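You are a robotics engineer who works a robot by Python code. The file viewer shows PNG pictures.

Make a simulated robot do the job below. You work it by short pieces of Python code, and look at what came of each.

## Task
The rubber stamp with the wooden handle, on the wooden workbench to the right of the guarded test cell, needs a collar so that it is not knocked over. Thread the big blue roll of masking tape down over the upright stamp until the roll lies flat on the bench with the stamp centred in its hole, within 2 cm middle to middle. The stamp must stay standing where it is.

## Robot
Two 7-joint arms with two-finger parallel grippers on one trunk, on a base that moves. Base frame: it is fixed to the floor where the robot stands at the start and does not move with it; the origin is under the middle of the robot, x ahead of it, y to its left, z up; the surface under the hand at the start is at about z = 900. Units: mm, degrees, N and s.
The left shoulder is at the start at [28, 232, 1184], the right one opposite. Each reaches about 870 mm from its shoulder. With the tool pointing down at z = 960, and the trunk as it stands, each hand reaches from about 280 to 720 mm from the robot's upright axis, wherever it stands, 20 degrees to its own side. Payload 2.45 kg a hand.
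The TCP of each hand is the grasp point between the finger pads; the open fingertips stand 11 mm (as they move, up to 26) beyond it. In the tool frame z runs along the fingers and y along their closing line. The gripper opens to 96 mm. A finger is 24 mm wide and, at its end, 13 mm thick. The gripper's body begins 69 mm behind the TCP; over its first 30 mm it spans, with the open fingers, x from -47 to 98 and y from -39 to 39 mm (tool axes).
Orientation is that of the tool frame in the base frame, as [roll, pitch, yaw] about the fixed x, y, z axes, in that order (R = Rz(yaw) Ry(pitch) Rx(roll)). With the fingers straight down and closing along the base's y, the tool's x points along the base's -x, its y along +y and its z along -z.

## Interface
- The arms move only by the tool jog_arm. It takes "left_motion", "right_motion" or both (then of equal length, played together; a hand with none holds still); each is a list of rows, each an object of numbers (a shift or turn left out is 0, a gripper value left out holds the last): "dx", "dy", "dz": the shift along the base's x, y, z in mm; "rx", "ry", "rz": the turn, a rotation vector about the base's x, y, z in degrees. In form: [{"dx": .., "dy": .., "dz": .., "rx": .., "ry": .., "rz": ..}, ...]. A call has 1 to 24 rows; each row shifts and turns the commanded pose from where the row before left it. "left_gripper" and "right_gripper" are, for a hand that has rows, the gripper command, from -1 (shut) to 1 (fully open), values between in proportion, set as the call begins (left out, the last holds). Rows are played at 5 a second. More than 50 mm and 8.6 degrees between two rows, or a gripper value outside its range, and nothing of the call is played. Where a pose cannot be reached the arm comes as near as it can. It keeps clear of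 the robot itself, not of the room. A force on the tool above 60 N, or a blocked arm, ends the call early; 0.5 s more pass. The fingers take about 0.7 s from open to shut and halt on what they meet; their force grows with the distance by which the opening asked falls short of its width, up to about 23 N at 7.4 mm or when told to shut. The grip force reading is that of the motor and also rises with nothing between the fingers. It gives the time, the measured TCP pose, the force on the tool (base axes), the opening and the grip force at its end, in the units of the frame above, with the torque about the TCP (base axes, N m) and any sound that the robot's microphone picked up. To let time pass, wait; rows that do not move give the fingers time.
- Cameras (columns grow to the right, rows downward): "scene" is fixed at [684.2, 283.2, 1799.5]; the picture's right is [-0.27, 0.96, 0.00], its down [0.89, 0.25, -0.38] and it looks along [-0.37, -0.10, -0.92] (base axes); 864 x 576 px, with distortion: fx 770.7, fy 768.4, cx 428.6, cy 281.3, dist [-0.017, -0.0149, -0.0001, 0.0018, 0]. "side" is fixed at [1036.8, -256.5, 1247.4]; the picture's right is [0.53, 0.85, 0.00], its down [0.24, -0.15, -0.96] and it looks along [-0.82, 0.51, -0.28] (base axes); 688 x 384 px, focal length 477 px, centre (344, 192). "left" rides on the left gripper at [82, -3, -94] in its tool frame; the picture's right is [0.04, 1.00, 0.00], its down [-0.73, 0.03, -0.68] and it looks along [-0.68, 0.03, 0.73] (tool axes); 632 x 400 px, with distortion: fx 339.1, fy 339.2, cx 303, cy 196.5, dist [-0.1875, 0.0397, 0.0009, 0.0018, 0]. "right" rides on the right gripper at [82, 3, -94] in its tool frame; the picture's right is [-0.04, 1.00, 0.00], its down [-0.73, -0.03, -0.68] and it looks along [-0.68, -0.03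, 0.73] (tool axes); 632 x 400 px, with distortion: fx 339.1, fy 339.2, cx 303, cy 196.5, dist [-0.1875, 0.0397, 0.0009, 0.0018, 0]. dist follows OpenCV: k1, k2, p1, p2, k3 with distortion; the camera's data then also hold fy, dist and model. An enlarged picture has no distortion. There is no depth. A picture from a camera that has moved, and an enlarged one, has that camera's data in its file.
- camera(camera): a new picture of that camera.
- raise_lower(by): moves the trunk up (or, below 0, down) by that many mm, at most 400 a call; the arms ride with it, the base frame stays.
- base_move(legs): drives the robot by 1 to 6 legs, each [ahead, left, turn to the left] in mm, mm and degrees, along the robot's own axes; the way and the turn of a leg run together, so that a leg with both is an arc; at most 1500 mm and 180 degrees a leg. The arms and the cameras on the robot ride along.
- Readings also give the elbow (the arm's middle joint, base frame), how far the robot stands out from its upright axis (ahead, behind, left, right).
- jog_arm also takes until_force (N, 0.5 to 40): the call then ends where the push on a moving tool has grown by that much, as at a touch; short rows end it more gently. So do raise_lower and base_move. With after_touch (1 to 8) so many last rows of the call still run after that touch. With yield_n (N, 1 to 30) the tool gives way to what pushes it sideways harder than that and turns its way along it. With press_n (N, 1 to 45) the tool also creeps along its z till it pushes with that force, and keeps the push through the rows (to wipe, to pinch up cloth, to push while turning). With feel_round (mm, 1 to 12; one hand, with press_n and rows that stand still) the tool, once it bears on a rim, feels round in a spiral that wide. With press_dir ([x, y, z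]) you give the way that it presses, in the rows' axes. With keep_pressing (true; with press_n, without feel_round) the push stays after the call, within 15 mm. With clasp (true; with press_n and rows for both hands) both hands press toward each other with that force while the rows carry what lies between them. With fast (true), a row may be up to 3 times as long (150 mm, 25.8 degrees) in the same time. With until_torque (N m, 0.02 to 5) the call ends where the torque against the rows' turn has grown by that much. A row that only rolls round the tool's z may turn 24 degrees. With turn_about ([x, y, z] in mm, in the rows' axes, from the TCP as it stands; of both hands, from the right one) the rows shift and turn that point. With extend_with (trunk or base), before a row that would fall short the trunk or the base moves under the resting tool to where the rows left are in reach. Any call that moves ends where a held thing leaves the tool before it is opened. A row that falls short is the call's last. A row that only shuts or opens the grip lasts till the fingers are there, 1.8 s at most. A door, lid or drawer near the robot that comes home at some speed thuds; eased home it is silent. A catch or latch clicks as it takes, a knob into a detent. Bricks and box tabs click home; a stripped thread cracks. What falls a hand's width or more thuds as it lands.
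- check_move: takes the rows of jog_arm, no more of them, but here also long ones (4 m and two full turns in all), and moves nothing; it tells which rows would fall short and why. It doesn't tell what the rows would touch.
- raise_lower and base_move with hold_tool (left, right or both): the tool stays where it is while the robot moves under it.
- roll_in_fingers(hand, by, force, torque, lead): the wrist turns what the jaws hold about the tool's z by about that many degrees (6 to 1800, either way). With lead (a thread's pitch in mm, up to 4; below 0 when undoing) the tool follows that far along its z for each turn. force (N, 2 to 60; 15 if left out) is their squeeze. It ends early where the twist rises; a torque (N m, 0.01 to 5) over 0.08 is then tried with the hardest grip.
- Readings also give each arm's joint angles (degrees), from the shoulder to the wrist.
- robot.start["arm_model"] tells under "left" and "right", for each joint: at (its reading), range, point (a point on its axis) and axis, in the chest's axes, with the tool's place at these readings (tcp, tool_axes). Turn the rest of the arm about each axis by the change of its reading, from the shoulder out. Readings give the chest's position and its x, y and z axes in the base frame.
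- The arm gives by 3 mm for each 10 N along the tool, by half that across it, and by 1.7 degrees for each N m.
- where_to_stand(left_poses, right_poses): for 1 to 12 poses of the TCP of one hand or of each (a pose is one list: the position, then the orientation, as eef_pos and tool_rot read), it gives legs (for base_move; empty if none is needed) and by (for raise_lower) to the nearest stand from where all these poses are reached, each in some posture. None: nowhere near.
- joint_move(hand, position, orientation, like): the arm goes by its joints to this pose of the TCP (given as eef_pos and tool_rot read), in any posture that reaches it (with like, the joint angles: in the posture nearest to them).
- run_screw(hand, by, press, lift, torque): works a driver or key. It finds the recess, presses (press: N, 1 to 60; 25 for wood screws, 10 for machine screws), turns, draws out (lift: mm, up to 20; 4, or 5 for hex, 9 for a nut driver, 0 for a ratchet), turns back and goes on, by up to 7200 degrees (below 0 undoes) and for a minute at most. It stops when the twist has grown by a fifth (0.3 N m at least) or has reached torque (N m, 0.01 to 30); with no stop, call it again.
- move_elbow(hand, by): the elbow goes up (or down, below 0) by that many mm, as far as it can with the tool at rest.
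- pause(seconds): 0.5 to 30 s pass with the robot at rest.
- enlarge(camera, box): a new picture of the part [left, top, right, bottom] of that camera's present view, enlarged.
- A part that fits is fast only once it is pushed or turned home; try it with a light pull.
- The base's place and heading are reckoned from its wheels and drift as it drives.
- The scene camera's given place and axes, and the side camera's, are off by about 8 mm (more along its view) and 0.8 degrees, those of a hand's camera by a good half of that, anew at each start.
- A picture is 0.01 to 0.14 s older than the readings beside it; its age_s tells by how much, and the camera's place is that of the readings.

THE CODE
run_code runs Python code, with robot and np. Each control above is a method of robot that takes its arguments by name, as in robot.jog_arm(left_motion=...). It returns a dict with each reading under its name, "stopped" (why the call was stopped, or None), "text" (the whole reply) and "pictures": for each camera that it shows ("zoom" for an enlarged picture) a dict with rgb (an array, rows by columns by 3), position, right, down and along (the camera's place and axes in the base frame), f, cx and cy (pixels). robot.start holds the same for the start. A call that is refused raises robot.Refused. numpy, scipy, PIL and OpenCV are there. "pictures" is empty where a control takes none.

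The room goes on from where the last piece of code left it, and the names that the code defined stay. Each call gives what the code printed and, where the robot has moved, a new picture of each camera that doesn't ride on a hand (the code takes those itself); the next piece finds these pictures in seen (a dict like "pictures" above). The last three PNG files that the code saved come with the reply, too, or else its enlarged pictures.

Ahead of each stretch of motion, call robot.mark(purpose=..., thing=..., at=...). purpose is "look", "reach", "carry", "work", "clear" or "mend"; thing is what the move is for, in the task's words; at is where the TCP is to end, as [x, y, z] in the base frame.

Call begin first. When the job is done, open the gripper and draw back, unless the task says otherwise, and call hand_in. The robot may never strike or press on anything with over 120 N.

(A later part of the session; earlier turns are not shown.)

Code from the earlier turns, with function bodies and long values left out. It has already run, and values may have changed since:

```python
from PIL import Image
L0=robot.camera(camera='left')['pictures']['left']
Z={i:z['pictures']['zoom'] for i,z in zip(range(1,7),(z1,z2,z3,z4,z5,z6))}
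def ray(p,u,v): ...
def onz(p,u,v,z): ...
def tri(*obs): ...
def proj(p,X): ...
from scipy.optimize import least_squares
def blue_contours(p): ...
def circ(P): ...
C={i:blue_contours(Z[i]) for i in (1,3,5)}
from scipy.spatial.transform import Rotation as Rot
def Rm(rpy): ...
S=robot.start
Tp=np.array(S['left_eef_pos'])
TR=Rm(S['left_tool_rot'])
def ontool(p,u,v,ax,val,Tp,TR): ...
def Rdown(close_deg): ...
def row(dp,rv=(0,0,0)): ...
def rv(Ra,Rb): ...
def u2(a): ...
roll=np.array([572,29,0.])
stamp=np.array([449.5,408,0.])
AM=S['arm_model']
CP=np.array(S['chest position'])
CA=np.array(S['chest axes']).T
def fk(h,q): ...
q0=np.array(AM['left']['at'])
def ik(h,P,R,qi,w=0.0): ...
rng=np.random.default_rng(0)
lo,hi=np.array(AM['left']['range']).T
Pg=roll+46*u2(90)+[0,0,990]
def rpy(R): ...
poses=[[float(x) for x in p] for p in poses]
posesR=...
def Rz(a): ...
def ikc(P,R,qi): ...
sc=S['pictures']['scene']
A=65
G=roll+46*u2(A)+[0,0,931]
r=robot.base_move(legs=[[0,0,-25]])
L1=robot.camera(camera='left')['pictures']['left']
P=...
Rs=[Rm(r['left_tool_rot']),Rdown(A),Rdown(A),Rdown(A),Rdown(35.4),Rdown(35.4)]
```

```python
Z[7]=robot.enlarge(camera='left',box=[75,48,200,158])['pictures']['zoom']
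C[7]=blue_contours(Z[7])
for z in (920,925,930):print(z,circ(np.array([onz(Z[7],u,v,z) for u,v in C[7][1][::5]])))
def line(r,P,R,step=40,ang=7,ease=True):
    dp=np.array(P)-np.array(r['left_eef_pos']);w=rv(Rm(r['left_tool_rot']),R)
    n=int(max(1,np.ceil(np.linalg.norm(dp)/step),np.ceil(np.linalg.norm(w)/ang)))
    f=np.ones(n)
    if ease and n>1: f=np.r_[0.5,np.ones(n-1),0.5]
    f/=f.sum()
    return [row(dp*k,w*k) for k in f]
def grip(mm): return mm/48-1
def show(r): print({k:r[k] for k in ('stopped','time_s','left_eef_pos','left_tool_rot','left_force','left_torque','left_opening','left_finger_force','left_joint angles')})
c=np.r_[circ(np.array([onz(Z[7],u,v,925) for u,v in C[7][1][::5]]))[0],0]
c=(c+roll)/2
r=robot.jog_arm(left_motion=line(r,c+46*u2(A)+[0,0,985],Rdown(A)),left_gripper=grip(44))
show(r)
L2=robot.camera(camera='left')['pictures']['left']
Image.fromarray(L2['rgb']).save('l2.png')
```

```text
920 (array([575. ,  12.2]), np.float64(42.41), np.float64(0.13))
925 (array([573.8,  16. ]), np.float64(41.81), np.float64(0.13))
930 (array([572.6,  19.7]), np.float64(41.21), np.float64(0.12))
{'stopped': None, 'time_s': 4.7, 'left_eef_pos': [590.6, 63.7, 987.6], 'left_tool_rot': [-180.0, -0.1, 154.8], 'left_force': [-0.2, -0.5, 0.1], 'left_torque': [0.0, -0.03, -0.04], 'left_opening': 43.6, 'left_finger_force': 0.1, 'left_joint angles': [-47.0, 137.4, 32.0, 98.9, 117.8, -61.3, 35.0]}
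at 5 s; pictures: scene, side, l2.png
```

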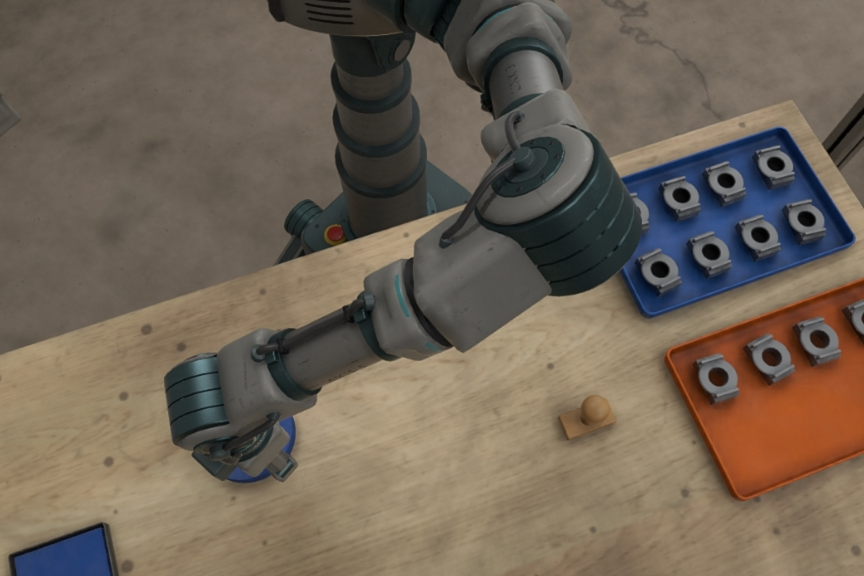

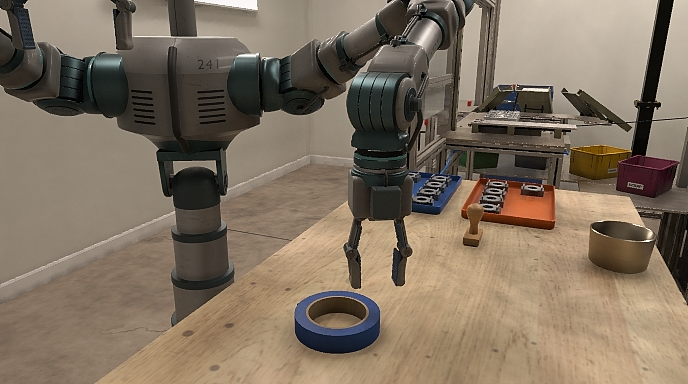

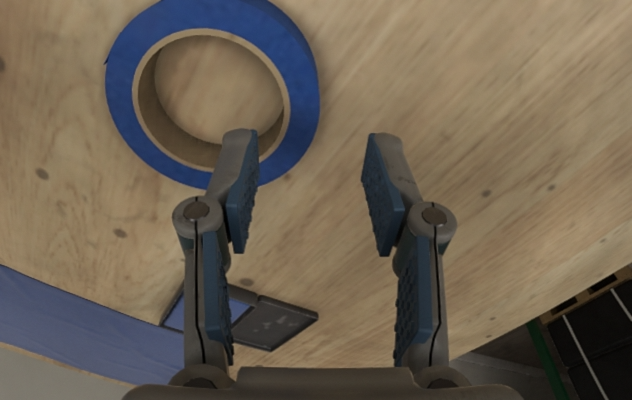

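```python
from scipy.ndimage import map_coordinates
def edge_pts(p,c,r0,z,angs,w=5,sign=1):
    # radial search for the cardboard->blue edge on the roll's top face
    im=p['rgb'].astype(float);b=im[...,2]-im[...,0];out=[]
    for a in angs:
        rs=np.linspace(r0-w,r0+w,101);uv=proj(p,np.array([c[0],c[1],z])+rs[:,None]*u2(a))
        if uv.min()<1 or uv[:,0].max()>b.shape[1]-2 or uv[:,1].max()>b.shape[0]-2: continue
        s=sign*map_coordinates(b,[uv[:,1],uv[:,0]],order=1)
        if not(s[:5].mean()<-8 and s[-5:].mean()>8):continue
        g=np.convolve(np.gradient(s),np.ones(9)/9,'same');out.append(uv[np.argmax(g)])
    return np.array(out)
def rcirc(P):
    for k in range(4):
        c,rr,sd=circ(P);e=abs(np.linalg.norm(P[:,:2]-c,axis=1)-rr);P=P[e<max(2*sd,0.2)]
    return circ(P),len(P)
E2=edge_pts(L2,(573,21),41,926,np.arange(0,360,4),w=7)
for z in (920,923,926,929,932):print(z,rcirc(np.array([onz(L2,u,v,z) for u,v in E2])))
s1=robot.enlarge(camera='side',box=[280,205,440,360])['pictures']['zoom']
print({a:b for a,b in s1.items() if a in('f','cx','cy')})
h1=robot.enlarge(camera='left',box=[90,0,340,200])['pictures']['zoom']
print({a:b for a,b in h1.items() if a in('f','cx','cy')})
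r_pre=r
```

```text
920 ((array([573.6,  15.5]), np.float64(43.25), np.float64(0.07)), 77)
923 ((array([572.5,  17. ]), np.float64(42.45), np.float64(0.07)), 77)
926 ((array([571.4,  18.5]), np.float64(41.64), np.float64(0.07)), 77)
929 ((array([570.3,  20. ]), np.float64(40.84), np.float64(0.07)), 77)
932 ((array([569.2,  21.5]), np.float64(40.03), np.float64(0.06)), 77)
{'f': 1181.1, 'cx': 304.4, 'cy': -32.2}
{'f': 567.6, 'cx': 494.3, 'cy': 389.5}
at 5 s; pictures: 032_zoom.png, 033_zoom.png
```

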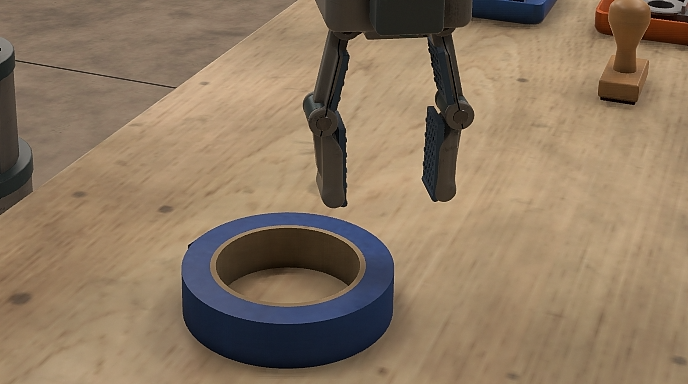

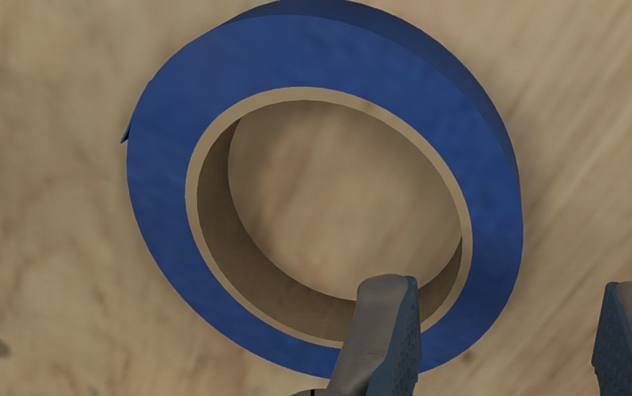

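```python
zt=927
print('inner top',circ(np.array([onz(h1,u,v,zt) for u,v in [(197,190),(305,100),(463,250),(338,340)]])))
print('outer top',circ(np.array([onz(h1,u,v,zt) for u,v in [(127,165),(285,14),(523,230),(325,375),(187,305)]])))
for z in (896,899,902,905):print(z,circ(np.array([onz(h1,u,v,z) for u,v in [(228,165),(241,117),(355,300),(260,247),(461,240)]])))
Pp=np.array(r['left_eef_pos']);Rp=Rm(r['left_tool_rot'])
for n,(u,v) in dict(k1=(324,122),k2=(461,116),k2out=(475,116),tip=(343,207),tip2=(441,201),pad1=(348,170),pad2=(439,170),back2=(457,185)).items():
    print(n,ontool(s1,u,v,0,-12,Pp,Rp))
print('roll centre top',ontool(s1,288,265,0,0,Pp,Rp),'sides',ontool(s1,182,274,0,0,Pp,Rp),ontool(s1,395,262,0,0,Pp,Rp))
print('front top/bottom',ontool(s1,290,324,0,-56,Pp,Rp),ontool(s1,290,368,0,-56,Pp,Rp))
for n,(u,v) in dict(kL=(196,210),kR=(434,214),kLout=(172,215),kRout=(458,220),padL=(244,252),padR=(380,255),tipL=(258,133),tipR=(368,136)).items():
    print(n,ontool(L2,u,v,0,12,Pp,Rp))
```

```text
inner top (array([571.3,  19.4]), np.float64(38.24), np.float64(0.1))
outer top (array([570.8,  19.2]), np.float64(56.14), np.float64(0.53))
896 (array([573.1,  17.2]), np.float64(39.67), np.float64(0.18))
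899 (array([572.2,  18.5]), np.float64(39.03), np.float64(0.18))
902 (array([571.2,  19.7]), np.float64(38.39), np.float64(0.18))
905 (array([570.3,  21. ]), np.float64(37.74), np.float64(0.18))
k1 [-12.  -29.1 -25.8]
k2 [-12.   39.2 -25.5]
k2out [-12.   46.3 -25.2]
tip [-12.  -19.3  20.9]
tip2 [-12.   30.7  20.5]
pad1 [-12.  -17.    0.7]
pad2 [-12.   29.1   3.2]
back2 [-12.   38.6  12.1]
roll centre top [  0.  -45.9  58.8] sides [   0.  -100.5   60.3] [ 0.  10.3 60.8]
front top/bottom [-56.  -50.7  56.9] [-56.  -50.7  80.9]
kL [ 12.  -32.4 -24.8]
kR [ 12.   38.3 -23.8]
kLout [ 12.  -39.1 -27.2]
kRout [ 12.   45.4 -26.1]
padL [ 12.  -16.4 -39.4]
padR [ 12.   19.  -39.4]
tipL [ 12.  -18.4  17.3]
tipR [12.  24.  17.9]
at 5 s; pictures: none, as the robot has not moved
```

```python
d=Rp@np.array([-1.3,-5,0]);d[2]=0
robot.mark(purpose='reach',thing='big blue roll of masking tape',at=[float(x) for x in Pp+d+[0,0,-56]])
r=robot.jog_arm(left_motion=[row(d*0.5+[0,0,-14]),row(d*0.5+[0,0,-20]),row([0,0,-14]),row([0,0,-8])])
show(r);r_at=r
L3=robot.camera(camera='left')['pictures']['left']
if r['stopped'] is None and abs(r['left_force'][2])<4:
    r=robot.jog_arm(left_motion=[row([0,0,0])],left_gripper=-1)
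    show(r)
r_grip=r
L4=robot.camera(camera='left')['pictures']['left']
Image.fromarray(np.vstack([L3['rgb'],L4['rgb']])).save('l34.png')
s2=robot.enlarge(camera='side',box=[280,230,440,365])['pictures']['zoom']
Image.fromarray(s2['rgb']).save('s2.png')
```

```text
{'stopped': None, 'time_s': 5.8, 'left_eef_pos': [590.5, 59.3, 932.0], 'left_tool_rot': [-180.0, -0.1, 154.8], 'left_force': [0.5, -0.1, -0.1], 'left_torque': [0.01, 0.03, -0.01], 'left_opening': 43.6, 'left_finger_force': 0.0, 'left_joint angles': [-53.7, 139.2, 31.1, 98.1, 114.8, -54.8, 37.1]}
{'stopped': None, 'time_s': 6.6, 'left_eef_pos': [589.5, 57.3, 931.1], 'left_tool_rot': [179.8, 0.1, 154.7], 'left_force': [0.0, 0.2, 0.0], 'left_torque': [-0.03, 0.04, -0.03], 'left_opening': 19.7, 'left_finger_force': 22.7, 'left_joint angles': [-53.5, 139.3, 30.9, 98.4, 114.5, -54.6, 37.4]}
at 7 s; pictures: scene, side, l34.png, s2.png
```

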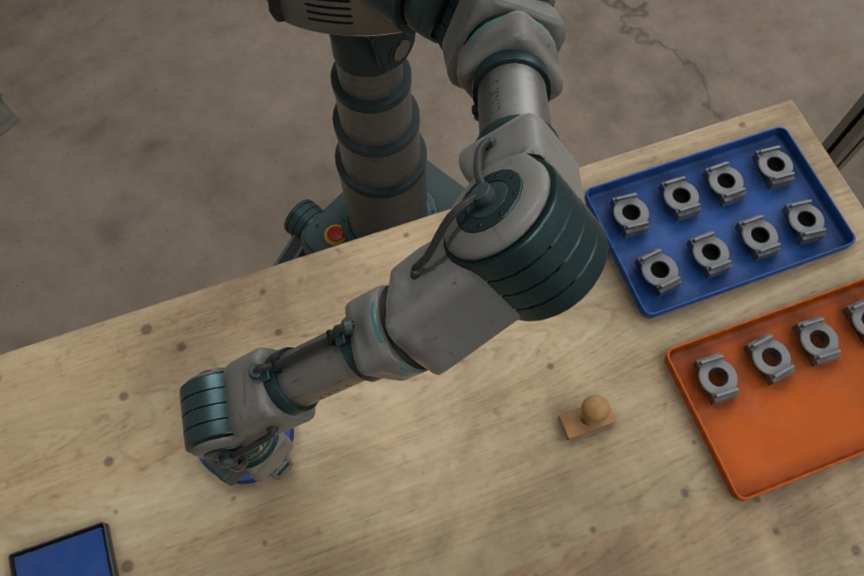

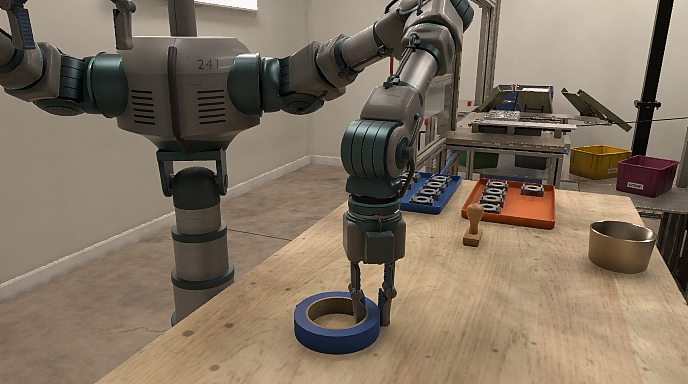

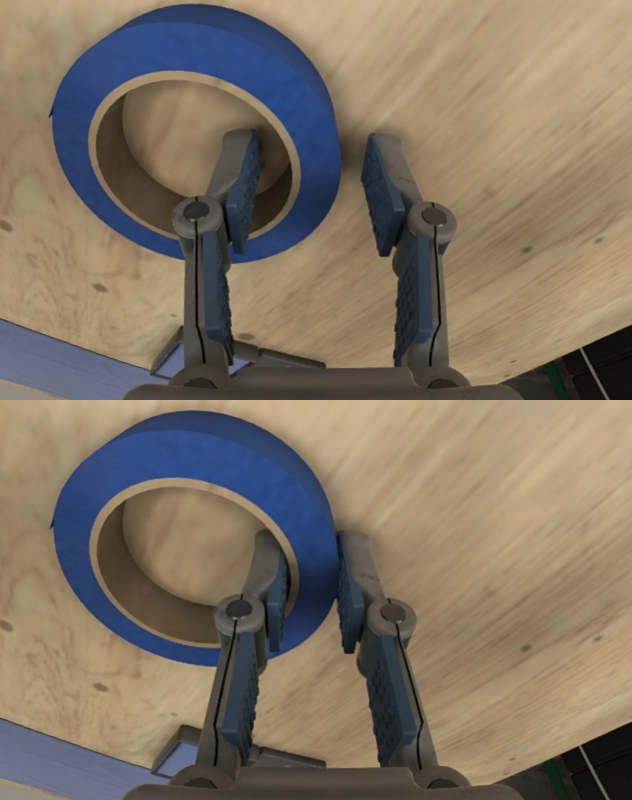

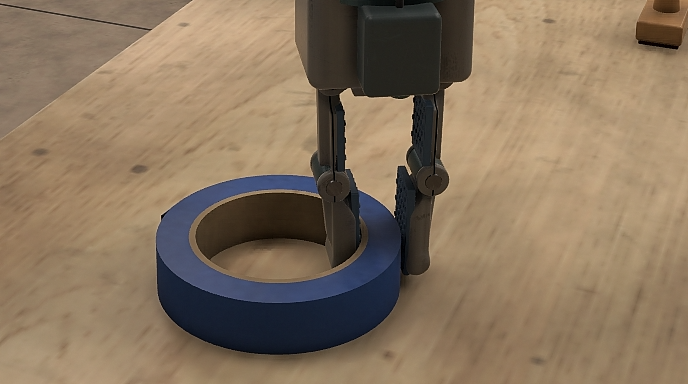

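```python
B=34.3
st=np.array([457,398,0.])
P0=np.array(r['left_eef_pos']);P3=st+50.5*u2(B)+[0,0,1032]
robot.mark(purpose='carry',thing='big blue roll of masking tape',at=[float(x) for x in st+50.5*u2(B)+[0,0,931]])
def bez(ctrl,n):
    from math import comb
    t=np.linspace(0,1,400);k=len(ctrl)-1
    Q=sum(comb(k,i)*((1-t)**(k-i)*t**i)[:,None]*np.array(c) for i,c in enumerate(ctrl))
    s=np.r_[0,np.cumsum(np.linalg.norm(np.diff(Q,axis=0),axis=1))];s/=s[-1]
    u=(1-np.cos(np.linspace(0,np.pi,n+1)))/2
    return np.stack([np.interp(u,s,Q[:,j]) for j in range(3)],1),u
Q,u=bez([P0,P0+[0,0,120],P0*0.7+P3*0.3+[0,0,85],P3],20)
w=rv(Rm(r['left_tool_rot']),Rdown(B));uu=np.clip((u-0.06)/0.94,0,1)
print(Q)
r=robot.jog_arm(left_motion=[row(Q[i+1]-Q[i],w*(uu[i+1]-uu[i])) for i in range(20)])
show(r);r_over=r
rr=robot.camera(camera='left');L5=rr['pictures']['left'];print(rr['text'])
Image.fromarray(L5['rgb']).save('l5.png')
s3=robot.enlarge(camera='side',box=[410,140,560,255])['pictures']['zoom']
Image.fromarray(s3['rgb']).save('s3.png')
c3=robot.enlarge(camera='scene',box=[510,330,720,490])['pictures']['zoom']
Image.fromarray(c3['rgb']).save('c3.png')
```

```text
[[ 589.5   57.3  931.1]
 [ 589.5   57.3  933.8]
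 [ 589.4   57.6  941.9]
 [ 589.1   59.   955. ]
 [ 588.    63.2  972.6]
 [ 585.6   73.1  992.5]
 [ 581.1   91.3 1010.9]
 [ 574.9  116.8 1024.1]
 [ 567.5  146.7 1032.3]
 [ 559.5  179.1 1036.7]
 [ 551.3  212.5 1038.8]
 [ 543.1  246.  1039.3]
 [ 535.1  278.7 1038.8]
 [ 527.4  309.7 1037.8]
 [ 520.4  338.3 1036.6]
 [ 514.1  363.8 1035.4]
 [ 508.8  385.6 1034.2]
 [ 504.4  403.2 1033.3]
 [ 501.3  416.  1032.6]
 [ 499.4  423.8 1032.1]
 [ 498.7  426.5 1032. ]]
{'stopped': 'stopped in row 9 (left hand): the held thing left the tool; the commanded pose is now the measured one', 'time_s': 8.6, 'left_eef_pos': [567.6, 150.2, 1033.8], 'left_tool_rot': [-179.5, 0.7, 145.9], 'left_force': [0.3, 0.3, -0.8], 'left_torque': [-0.04, 0.03, -0.02], 'left_opening': 0.0, 'left_finger_force': 16.9, 'left_joint angles': [-31.6, 122.6, 26.3, 107.6, 112.8, -70.9, 22.7]}
taken
at 9 s; pictures: scene, side, l5.png, s3.png, c3.png
```

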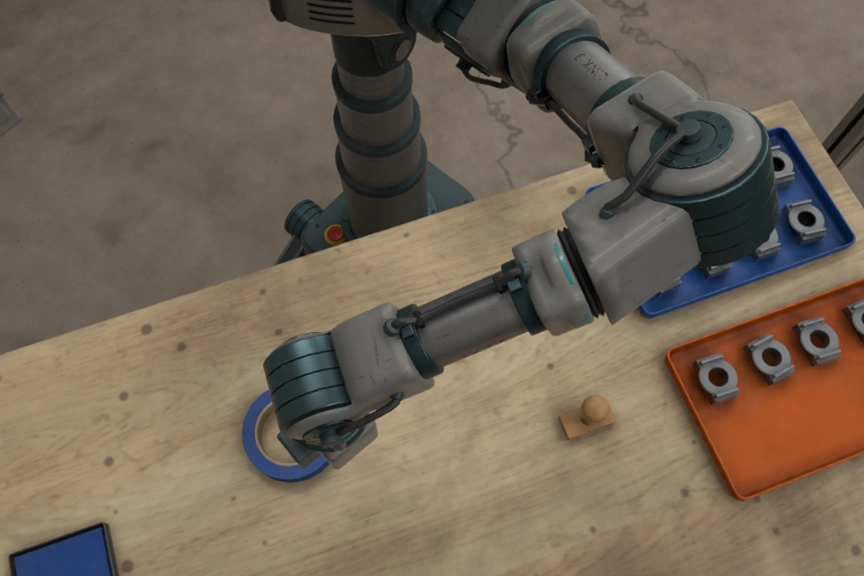

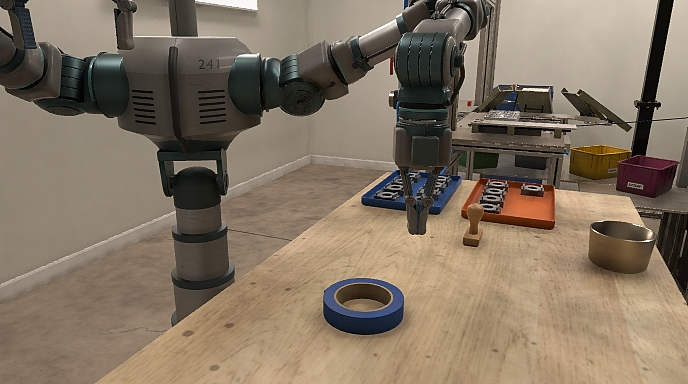

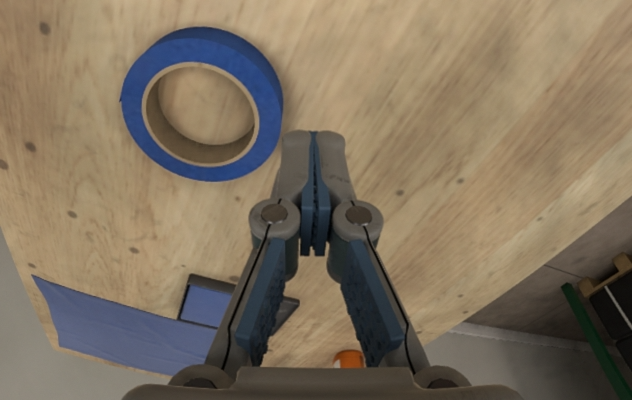

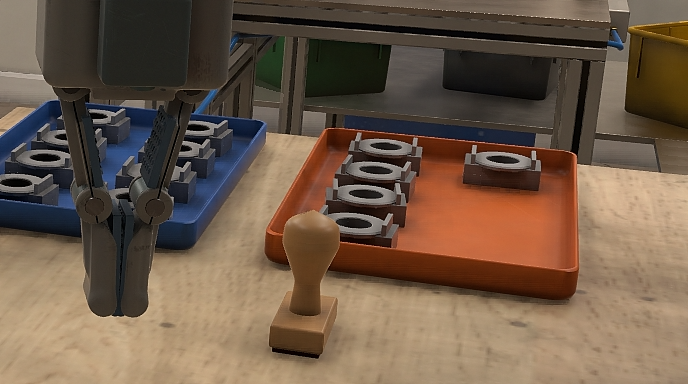

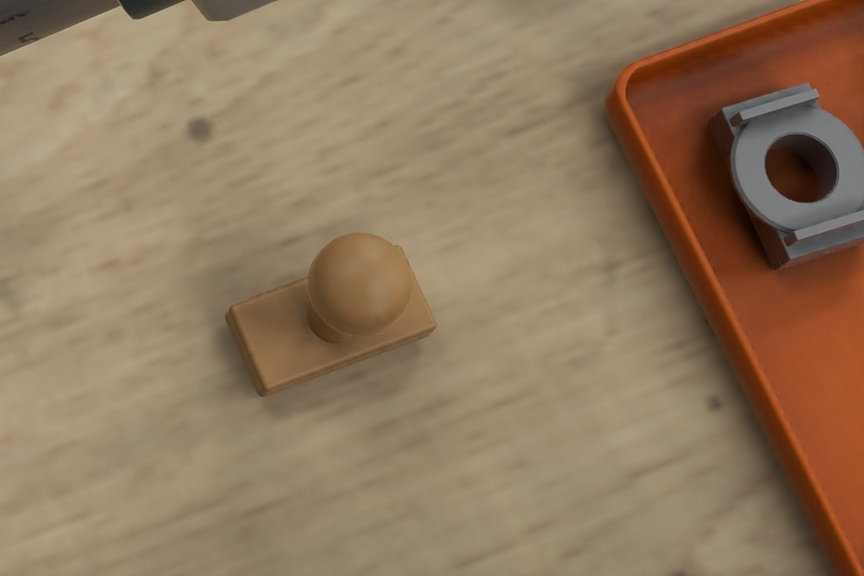

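```python
print(r_over['text'])
def totool(p,r):
    P=np.array(r['left_eef_pos']);R=Rm(r['left_tool_rot']);q=dict(p)
    q['position']=R.T@(np.array(p['position'])-P)
    for k in('right','down','along'):q[k]=R.T@np.array(p[k])
    return q
CT=totool(L0,S);print({k:np.round(CT[k],3).tolist() for k in('position','right','down','along')})
def astool(p):
    q=dict(p)
    for k in('position','right','down','along'):q[k]=CT[k]
    return q
def toolpose(p):
    Rc=np.c_[p['right'],p['down'],p['along']];Rt=np.c_[CT['right'],CT['down'],CT['along']]
    R=Rc@np.linalg.inv(Rt);return np.array(p['position'])-R@CT['position'],R
def ringfit(p,c0,z0,rad=41.3):
    q=astool(p)
    c=np.array(c0,float);r0=rad
    for w in (8,4):
        E=edge_pts(q,c,r0,z0,np.arange(0,360,3),w=w)
        (c,r0,sd),n=rcirc(np.array([onz(q,u,v,z0) for u,v in E]))
    rs=[ray(q,u,v) for u,v in E];o=rs[0][0];D=np.array([d for _,d in rs])
    def f(x):
        n=Rot.from_rotvec([x[3],x[4],0],degrees=True).apply([0,0,1]);t=((x[:3]-o)@n)/(D@n)
        return np.linalg.norm(o+D*t[:,None]-x[:3],axis=1)-rad
    s=least_squares(f,[*c,z0,0,0],loss='cauchy',f_scale=0.15)
    s0=least_squares(lambda x:f(np.r_[x,0,0]),[*c,z0],loss='cauchy',f_scale=0.15)
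    return s.x,round(np.median(abs(s.fun)),3),s0.x,round(np.median(abs(s0.fun)),3),len(E)
for n,p,c0,z0 in (('L2',L2,(-1,-48),60),('L3',L3,(0,-44),5),('L4',L4,(-1,-43),4)):
    print(n,ringfit(p,c0,z0),toolpose(p)[0])
c0=onz(astool(L5),199,112,106);print(c0)
F5=ringfit(L5,c0[:2],106);P5,R5=toolpose(L5);print(F5,P5,P5+R5@F5[0][:3])
Image.fromarray(s2['rgb'][130:330,280:480]).resize((800,800),Image.LANCZOS).save('s2b.png')
```

```text
time_s: 8.6
left_eef_pos: [567.6, 150.2, 1033.8]
left_tool_rot: [-179.5, 0.7, 145.9]
left_force: [0.3, 0.3, -0.8]
left_torque: [-0.04, 0.03, -0.02]
left_opening: 0.0
left_finger_force: 16.9
left_joint angles: [-31.6, 122.6, 26.3, 107.6, 112.8, -70.9, 22.7]
left_elbow: [372.4, 391.8, 1331.4]
right_eef_pos: [390.0, -225.4, 1261.2]
right_tool_rot: [-180.0, 0.0, 153.6]
right_force: [-0.7, 0.5, -0.5]
right_torque: [0.01, 0.0, 0.04]
right_opening: 95.7
right_finger_force: 0.0
right_joint angles: [117.9, 15.7, -76.7, 80.1, -67.4, 112.8, -108.1]
right_elbow: [166.1, -413.9, 1337.7]
left joints allow a turn about the tool's z of: [190.0, -160.0]
trunk travel left (down, up): [-352.0, 215.0]
robot x, y, heading: [-0.6, 0.6, -25.9]
stands out: [498.0, 301.0, 599.0, 367.0]
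chest position: [12.9, -3.0, 1182.9]
chest axes: [[0.8955, -0.4431, -0.0426], [0.4434, 0.8963, -0.003], [0.0395, -0.0162, 0.9991]]
stopped in row 9 (left hand): the held thing left the tool; the commanded pose is now the measured one
{'position': [81.874, -4.857, -94.557], 'right': [0.038, 0.999, 0.001], 'down': [-0.732, 0.029, -0.68], 'along': [-0.68, 0.025, 0.733]}
L2 (array([ -1.6, -49.8,  59.1,   0. ,  -0.4]), np.float64(0.055), array([ -1.5, -49.8,  58.9]), np.float64(0.061), 107) [590.9  64.7 986.1]
L3 (array([  0.8, -44.2,   3.3,   0. ,  -0.5]), np.float64(0.044), array([  1. , -44.1,   3. ]), np.float64(0.086), 104) [590.7  57.9 930.4]
L4 (array([ -1.5, -44.6,   3.3,   0. ,  -0.5]), np.float64(0.036), array([ -1.2, -44.3,   2.8]), np.float64(0.066), 88) [590.1  58.8 931. ]
[-29.4 -70.9 106. ]
(array([-35.2, -71.8, 106.4,  -0.4,   0.1]), np.float64(0.093), array([-35.4, -71.8, 106.7]), np.float64(0.102), 120) [ 568.   150.6 1031.9] [557.5  70.4 926.2]
at 9 s; pictures: s2b.png
```

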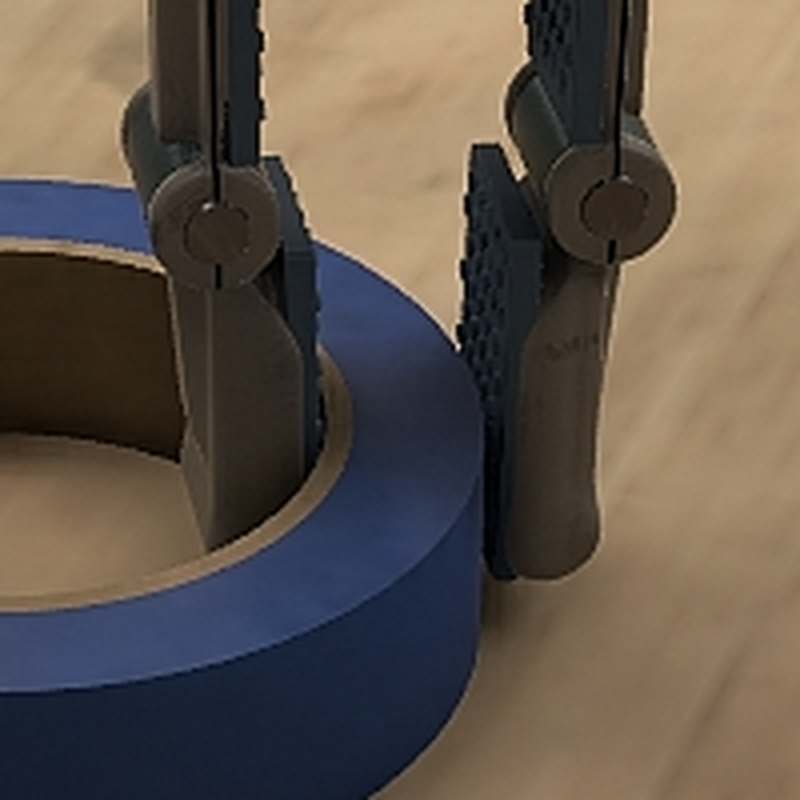

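```python
CT['position']=np.array([82,-3,-94.])
F4=ringfit(L4,(-1,-43),4);print(F4)
# fingertip depth in the old grip, from the side view
E=edge_pts(s2,onz(s2,280,235,926)[:2],41,926,np.arange(0,360,4),w=7)
cs=rcirc(np.array([onz(s2,u,v,926) for u,v in E]));print(cs)
O=np.r_[cs[0][0],926];print('tip',ontool(s2,410,275,0,-10,O,Rdown(A)),'bottom',ontool(s2,280,354,0,-56,O,Rdown(A)),ontool(s2,280,303,0,-56,O,Rdown(A)))
F5=ringfit(L5,(-35,-70),106)
A2=56
cn=np.array(r['left_eef_pos'])+Rm(r['left_tool_rot'])@F5[2];print(cn)
G2=cn-Rdown(A2)@np.r_[F4[2][:2],0];G2[2]=928.5
robot.mark(purpose='mend',thing='big blue roll of masking tape',at=[float(x) for x in G2])
r=robot.jog_arm(left_motion=line(r,G2+[0,0,36],Rdown(A2),step=25),left_gripper=grip(44));show(r)
L6=robot.camera(camera='left')['pictures']['left'];F6=ringfit(L6,(-1,-43),37);print(F6,toolpose(L6)[0])
Image.fromarray(L6['rgb']).save('l6.png')
```

```text
(array([ -1.4, -42.8,   3.9,   0.1,  -0.5]), np.float64(0.038), array([ -1.1, -42.4,   3.3]), np.float64(0.076), 85)
((array([566.2,  24.3]), np.float64(40.74), np.float64(0.09)), 68)
tip [-10.   59.3  20. ] bottom [-56.   -5.2  24.2] [-56.   -5.1  -0.2]
[558.1  71.  927.6]
{'stopped': None, 'time_s': 10.1, 'left_eef_pos': [579.5, 103.1, 963.7], 'left_tool_rot': [179.7, -0.2, 145.8], 'left_force': [0.5, -0.2, -0.3], 'left_torque': [0.01, -0.04, -0.05], 'left_opening': 44.1, 'left_finger_force': 0.1, 'left_joint angles': [-45.9, 131.1, 29.0, 103.9, 111.8, -60.2, 26.8]}
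(array([ -0.1, -39.8,  35.7,   0.5,  -0.6]), np.float64(0.04), array([  0.1, -39.7,  35.3]), np.float64(0.093), 102) [579.6 103.8 962.9]
at 10 s; pictures: scene, side, l6.png
```

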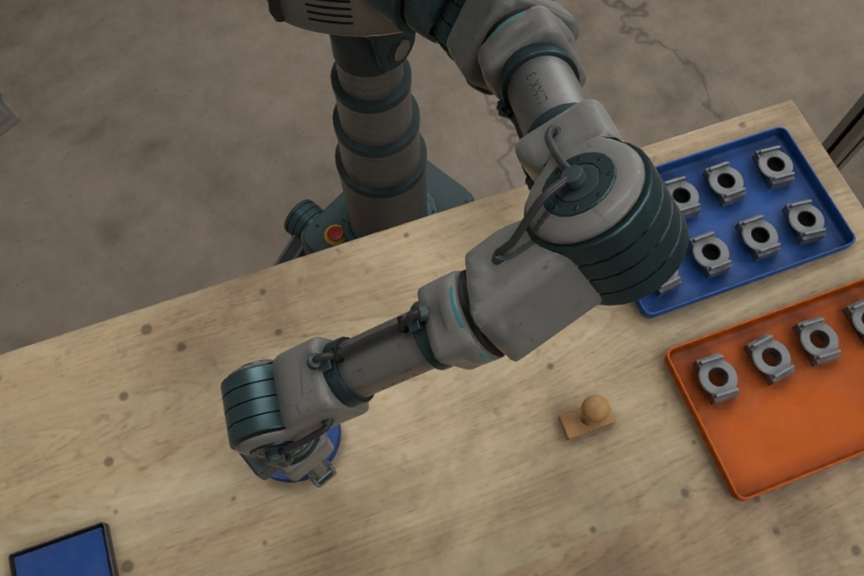

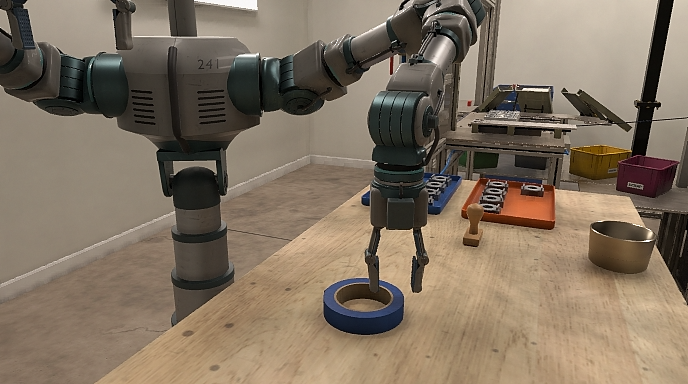

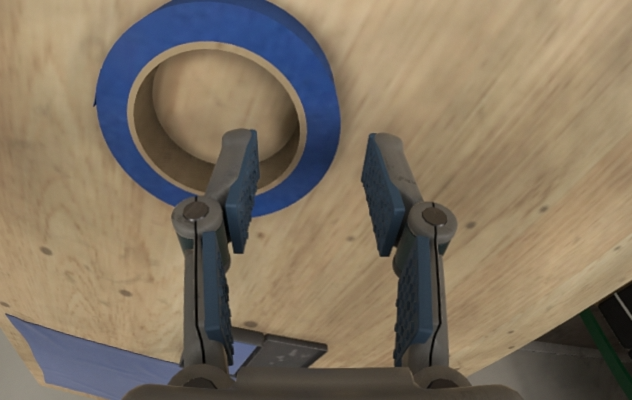

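```python
d=Rdown(A2)@np.array([1.0,2.6,0])
r=robot.jog_arm(left_motion=[row(d*0.6+[0,0,-12]),row(d*0.4+[0,0,-13]),row([0,0,-6]),row([0,0,-3])]);show(r)
L7=robot.camera(camera='left')['pictures']['left'];print(ringfit(L7,(-1,-43),2))
assert r['stopped'] is None and abs(r['left_force'][2])<4
r=robot.jog_arm(left_motion=[row([0,0,0])]*3,left_gripper=-1);show(r);r_grip=r
L8=robot.camera(camera='left')['pictures']['left'];F8=ringfit(L8,(-1,-43),2);print(F8)
robot.mark(purpose='carry',thing='big blue roll of masking tape',at=[float(x) for x in st+50.5*u2(B)+[0,0,929]])
r=robot.jog_arm(left_motion=[row([0,0,2]),row([0,0,4]),row([0,0,5]),row([0,0,4])]+[row([0,0,0])]*3);show(r)
L9=robot.camera(camera='left')['pictures']['left']
Image.fromarray(np.vstack([L8['rgb'],L9['rgb']])).save('l89.png')
s4=robot.enlarge(camera='side',box=[310,235,440,345])['pictures']['zoom']
Image.fromarray(s4['rgb']).save('s4.png')
print(ringfit(L9,(-1,-43),3))
```

```text
{'stopped': None, 'time_s': 11.3, 'left_eef_pos': [581.0, 106.5, 930.3], 'left_tool_rot': [179.7, -0.2, 145.8], 'left_force': [-0.1, 0.2, 0.0], 'left_torque': [-0.02, -0.03, 0.02], 'left_opening': 44.1, 'left_finger_force': 0.0, 'left_joint angles': [-50.0, 131.4, 28.2, 103.2, 109.6, -56.1, 27.4]}
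(array([ -0.2, -43.4,   1.5,   0.3,  -0.6]), np.float64(0.041), array([  0. , -43.3,   1.1]), np.float64(0.155), 106)
{'stopped': None, 'time_s': 12.4, 'left_eef_pos': [581.2, 106.4, 930.7], 'left_tool_rot': [179.8, -0.3, 145.8], 'left_force': [0.4, -0.4, -0.4], 'left_torque': [0.01, 0.07, 0.01], 'left_opening': 17.5, 'left_finger_force': 22.4, 'left_joint angles': [-50.1, 131.4, 28.3, 103.0, 109.8, -56.2, 27.1]}
(array([ -1.2, -42.2,   1.9,   0.3,  -0.6]), np.float64(0.048), array([ -0.7, -41.7,   1. ]), np.float64(0.102), 91)
{'stopped': None, 'time_s': 13.9, 'left_eef_pos': [580.7, 108.0, 946.5], 'left_tool_rot': [179.7, -0.3, 145.8], 'left_force': [0.3, -0.4, -1.7], 'left_torque': [0.04, 0.02, 0.01], 'left_opening': 17.5, 'left_finger_force': 22.5, 'left_joint angles': [-47.9, 130.9, 28.4, 103.4, 110.6, -58.2, 26.7]}
(array([ -1.3, -42.3,   2.1,   0.3,  -0.7]), np.float64(0.04), array([ -0.8, -41.8,   1.1]), np.float64(0.129), 89)
at 14 s; pictures: scene, side, l89.png, s4.png
```

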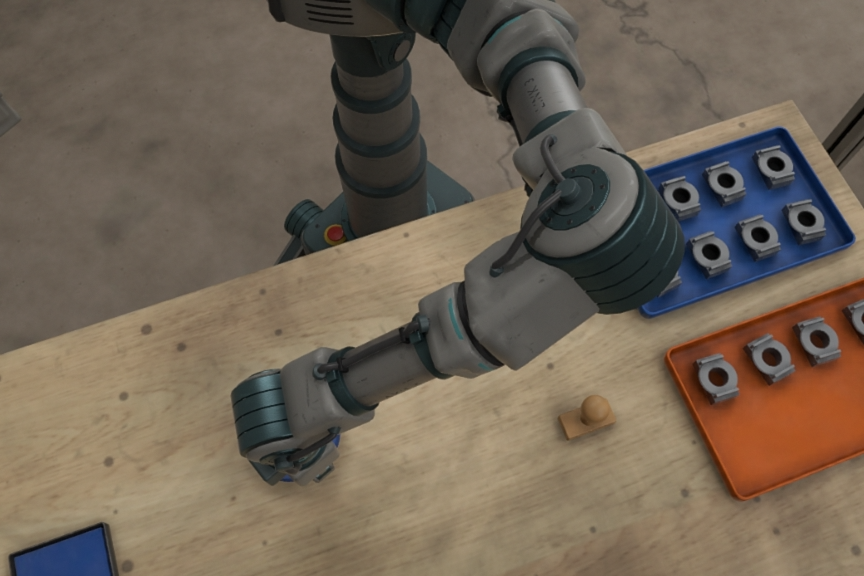

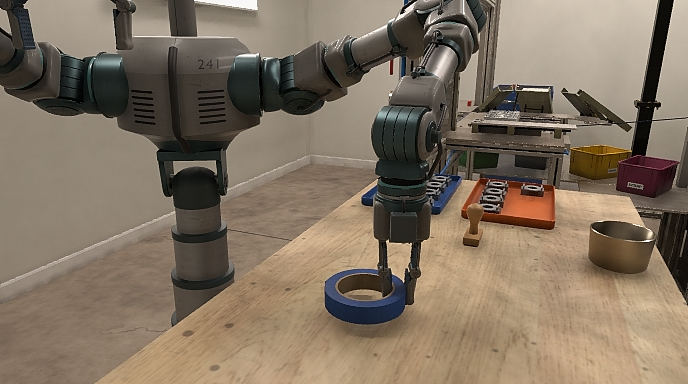

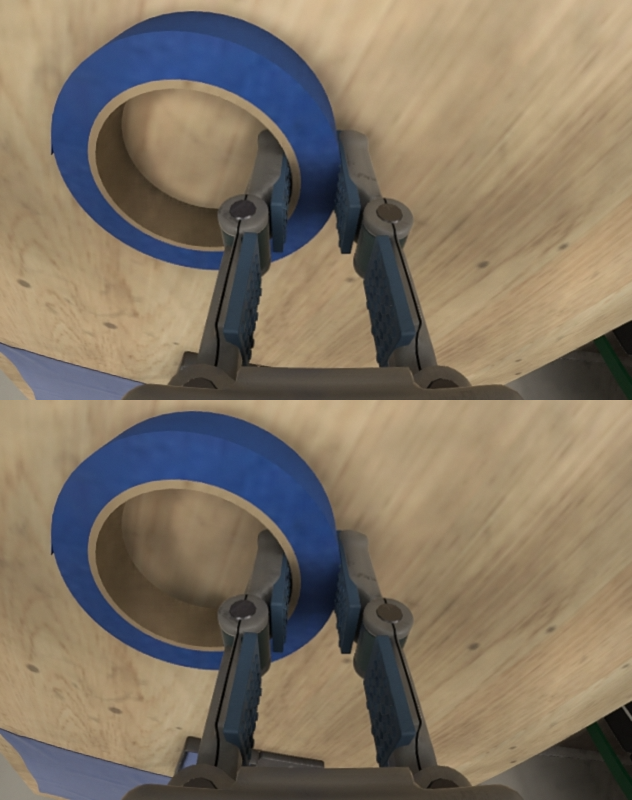

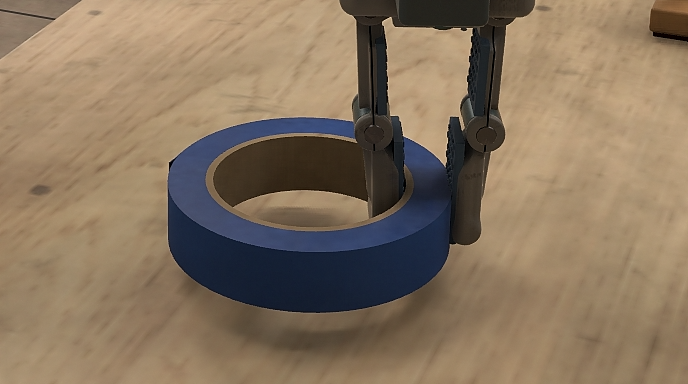

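```python
P0=np.array(r['left_eef_pos']);P3=st+50.5*u2(B)+[0,0,1024]
def lerp(t,z):
    p=P0*(1-t)+P3*t;p[2]=z;return p
Q,u=bez([P0,lerp(0.3,960),lerp(0.45,1045),lerp(0.65,1035),P3],24)
w=rv(Rm(r['left_tool_rot']),Rdown(B))
for q,k in zip(Q,u):
    cc=q-46*u2(A2+(B-A2)*k);dd=np.linalg.norm((cc-st)[:2])
    if dd<130: print(round(dd),round(q[2]-930.5),end=' | ')
    assert dd>105 or q[2]-930.5>89
r=robot.jog_arm(left_motion=[row(Q[i+1]-Q[i],w*(u[i+1]-u[i])) for i in range(24)])
show(r);r_over=r
L10=robot.camera(camera='left')['pictures']['left']
Image.fromarray(L10['rgb']).save('l10.png')
s5=robot.enlarge(camera='side',box=[410,140,560,255])['pictures']['zoom']
Image.fromarray(s5['rgb']).save('s5.png')
c5=robot.enlarge(camera='scene',box=[510,330,720,490])['pictures']['zoom']
Image.fromarray(c5['rgb']).save('c5.png')
print(ringfit(L10,(-1,-43),3),toolpose(L10)[0])
```

```text
110 99 | 89 100 | 69 99 | 52 98 | 36 97 | 23 96 | 13 95 | 6 94 | 4 94 | 4 94 | {'stopped': None, 'time_s': 19.1, 'left_eef_pos': [498.8, 427.8, 1023.6], 'left_tool_rot': [-179.9, 0.3, 124.4], 'left_force': [-0.2, 0.0, -2.0], 'left_torque': [0.02, 0.01, 0.01], 'left_opening': 17.5, 'left_finger_force': 22.8, 'left_joint angles': [-41.5, 68.2, 67.7, 108.6, 81.2, -114.8, -31.1]}
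(array([ -1.6, -42.4,   2. ,  -0. ,  -0.8]), np.float64(0.052), array([ -1.2, -41.8,   1.2]), np.float64(0.122), 89) [ 499.   426.3 1021.9]
at 19 s; pictures: scene, side, l10.png, s5.png, c5.png
```

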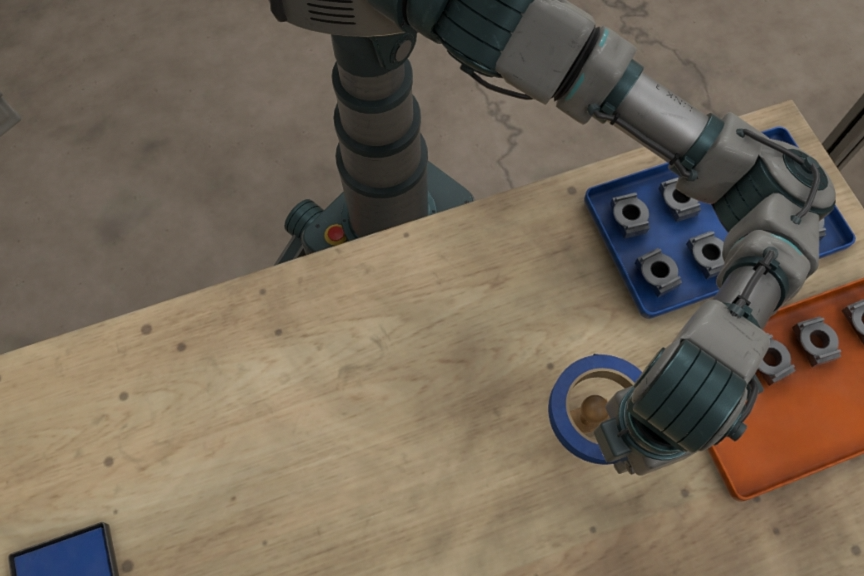

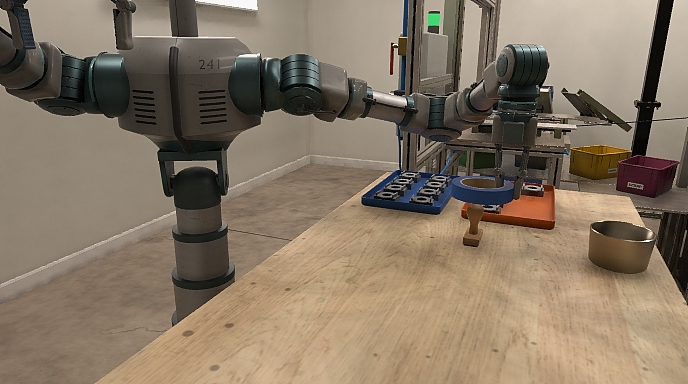

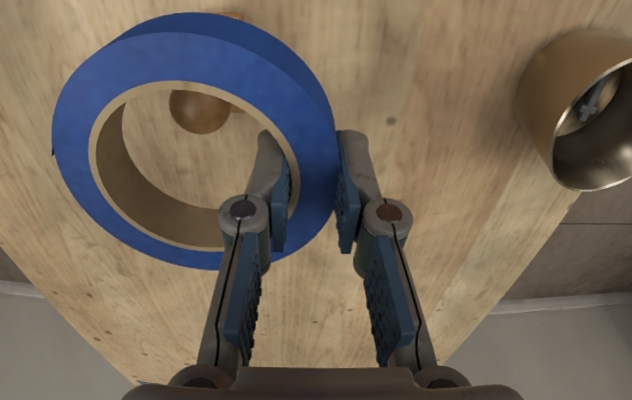

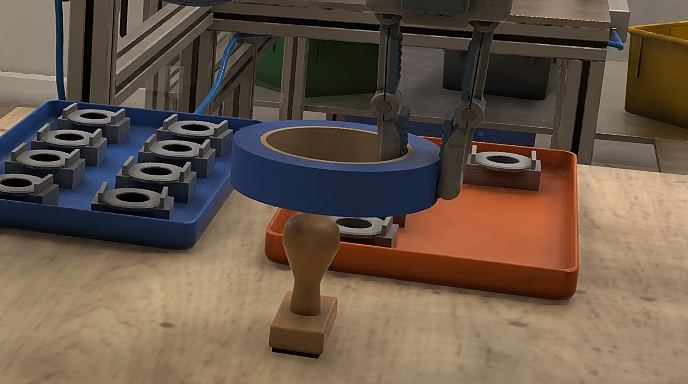

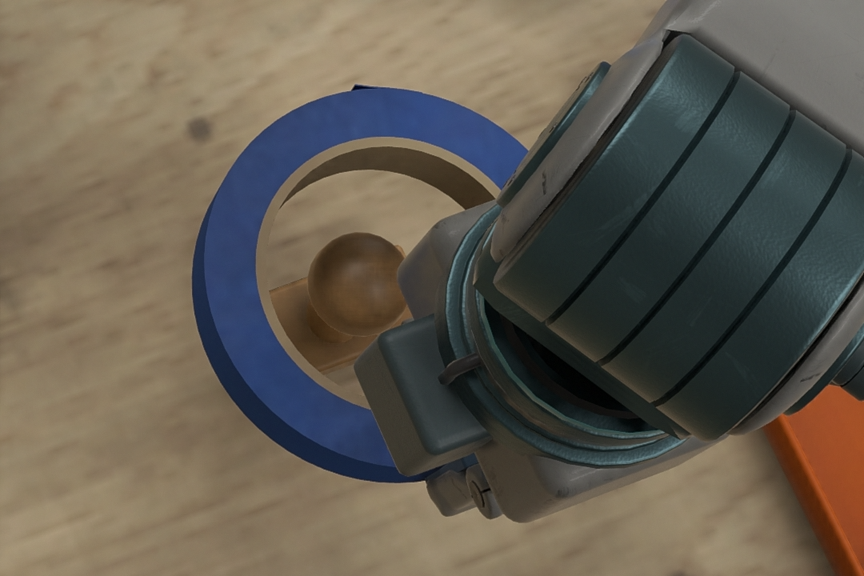

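```python
print(r['left_elbow'])
eS=u2(35.4);eL=u2(125.4)
def scene_off(p,h,uv):
    z=924.5+h
    E=edge_pts(p,onz(p,*uv,z)[:2],41,z,np.arange(0,360,3),w=5)
    P=np.array([onz(p,u,v,z) for u,v in E]);(c,rad,sd),n=rcirc(P)
    s=np.mean([onz(Z[2],u,v,916.5) for u,v in [(254,262),(524,165),(582,291),(311,394)]],0)
    d=np.r_[c,0]-s
    return dict(c=c,rad=rad,sd=sd,n=n,short=round(d@eS,1),long=round(d@eL,1))
print(scene_off(c5,92.5,(385,265)))
# stamp heights from the side view
O=onz(Z[4],318,309,900)+28*eL;Rr=Rdown(35.4)
print('block top',ontool(Z[4],322,269,0,-30,O,Rr),'neck',ontool(Z[4],336,236,0,0,O,Rr),'wide',ontool(Z[4],298,116,0,0,O,Rr),ontool(Z[4],392,122,0,0,O,Rr),'top',ontool(Z[4],348,71,0,0,O,Rr))
print('roll sides',ontool(s5,231,165,0,0,O,Rr),ontool(s5,440,175,0,0,O,Rr),'knuckle',ontool(s5,370,108,0,-13,O,Rr),'knob',ontool(s5,283,238,0,0,O,Rr),ontool(s5,340,242,0,0,O,Rr))
h2=robot.enlarge(camera='left',box=[110,0,300,160])['pictures']['zoom']
print({a:b for a,b in h2.items() if a in('f','cx','cy')})
print(onz(astool(L10),200,106,2+24.3+92.5-62))
print(robot.check_move(left_motion=[row([0,0,-50]),row([0,0,-45])])['text'])
```

```text
[220.2, 516.7, 1103.4]
{'c': array([459.7, 409.6]), 'rad': np.float64(40.6), 'sd': np.float64(0.05), 'n': 75, 'short': np.float64(7.9), 'long': np.float64(-4.7)}
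block top [-30.    0.5 -15.4] neck [  0.    0.7 -16.7] wide [  0.  -15.3 -58.7] [  0.   16.1 -60.6] top [  0.    0.2 -76.9]
roll sides [  0.  -46.9 -98.1] [   0.    65.2 -104.9] knuckle [ -13.    27.  -141.5] knob [  0.  -15.  -58.4] [  0.   16.3 -60.1]
{'f': 698.7, 'cx': 550.8, 'cy': 470.9}
[  1.7 -51.7  56.8]
every row is in reach
at 19 s; pictures: scene, side, 061_zoom.png
```

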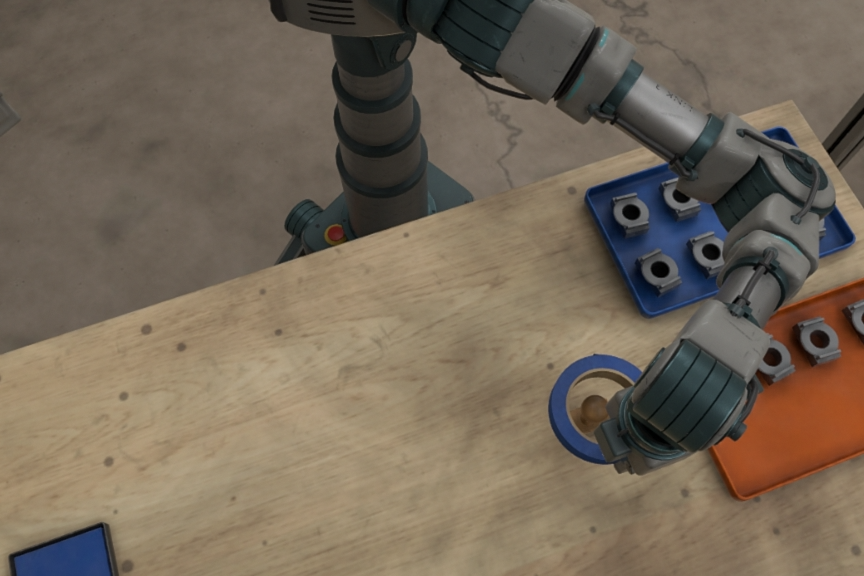

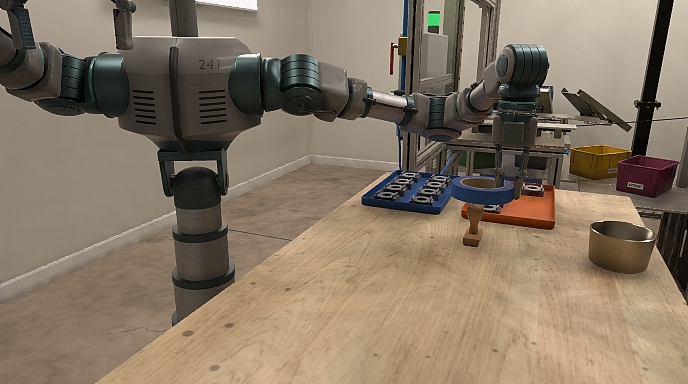

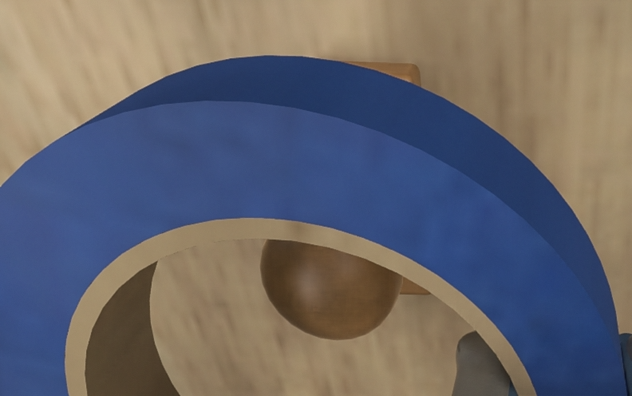

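```python
zb=2+24.3+92.5-16
print(onz(astool(h2),418,78,zb),onz(astool(h2),415,293,zb))
d=-4.7*u2(B)+3.8*u2(B+90)
robot.mark(purpose='carry',thing='big blue roll of masking tape',at=[float(x) for x in np.r_[(P3+d)[:2],930]])
r=robot.jog_arm(left_motion=[row(d*0.25+[0,0,-5]),row(d*0.4+[0,0,-10]),row(d*0.35+[0,0,-13]),row([0,0,-14]),row([0,0,-12]),row([0,0,-9]),row([0,0,-4])])
show(r);print(r['left_elbow'])
L11=robot.camera(camera='left')['pictures']['left']
h3=robot.enlarge(camera='left',box=[70,40,330,260])['pictures']['zoom']
s6=robot.enlarge(camera='side',box=[420,175,540,255])['pictures']['zoom']
c6=robot.enlarge(camera='scene',box=[525,355,675,480])['pictures']['zoom']
print(ringfit(L11,(-1,-43),3),toolpose(L11)[0],toolpose(h3)[0])
print(scene_off(c6,25.5,proj(c6,[452,410,950])[0]))
print({a:b for a,b in h3.items() if a in('f','cx','cy')})
```

```text
[ 33.4 -34.9 102.8] [-26.8 -41.3 102.8]
{'stopped': None, 'time_s': 21.0, 'left_eef_pos': [491.6, 428.3, 956.3], 'left_tool_rot': [-179.8, 0.3, 124.4], 'left_force': [-0.2, -0.5, -0.9], 'left_torque': [0.02, -0.03, 0.0], 'left_opening': 17.5, 'left_finger_force': 22.7, 'left_joint angles': [-48.1, 64.4, 63.1, 110.3, 78.1, -104.1, -32.1]}
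[193.3, 521.6, 1095.4]
(array([ -1.5, -42.3,   2. ,  -0.1,  -0.7]), np.float64(0.05), array([ -1.1, -41.8,   1.2]), np.float64(0.102), 89) [492.2 428.2 954.4] [492.2 428.2 954.4]
{'c': array([453.2, 411.1]), 'rad': np.float64(40.64), 'sd': np.float64(0.04), 'n': 72, 'short': np.float64(3.4), 'long': np.float64(0.2)}
{'f': 528.3, 'cx': 506.9, 'cy': 285.5}
at 21 s; pictures: scene, side, 066_zoom.png, 067_zoom.png, 068_zoom.png
```

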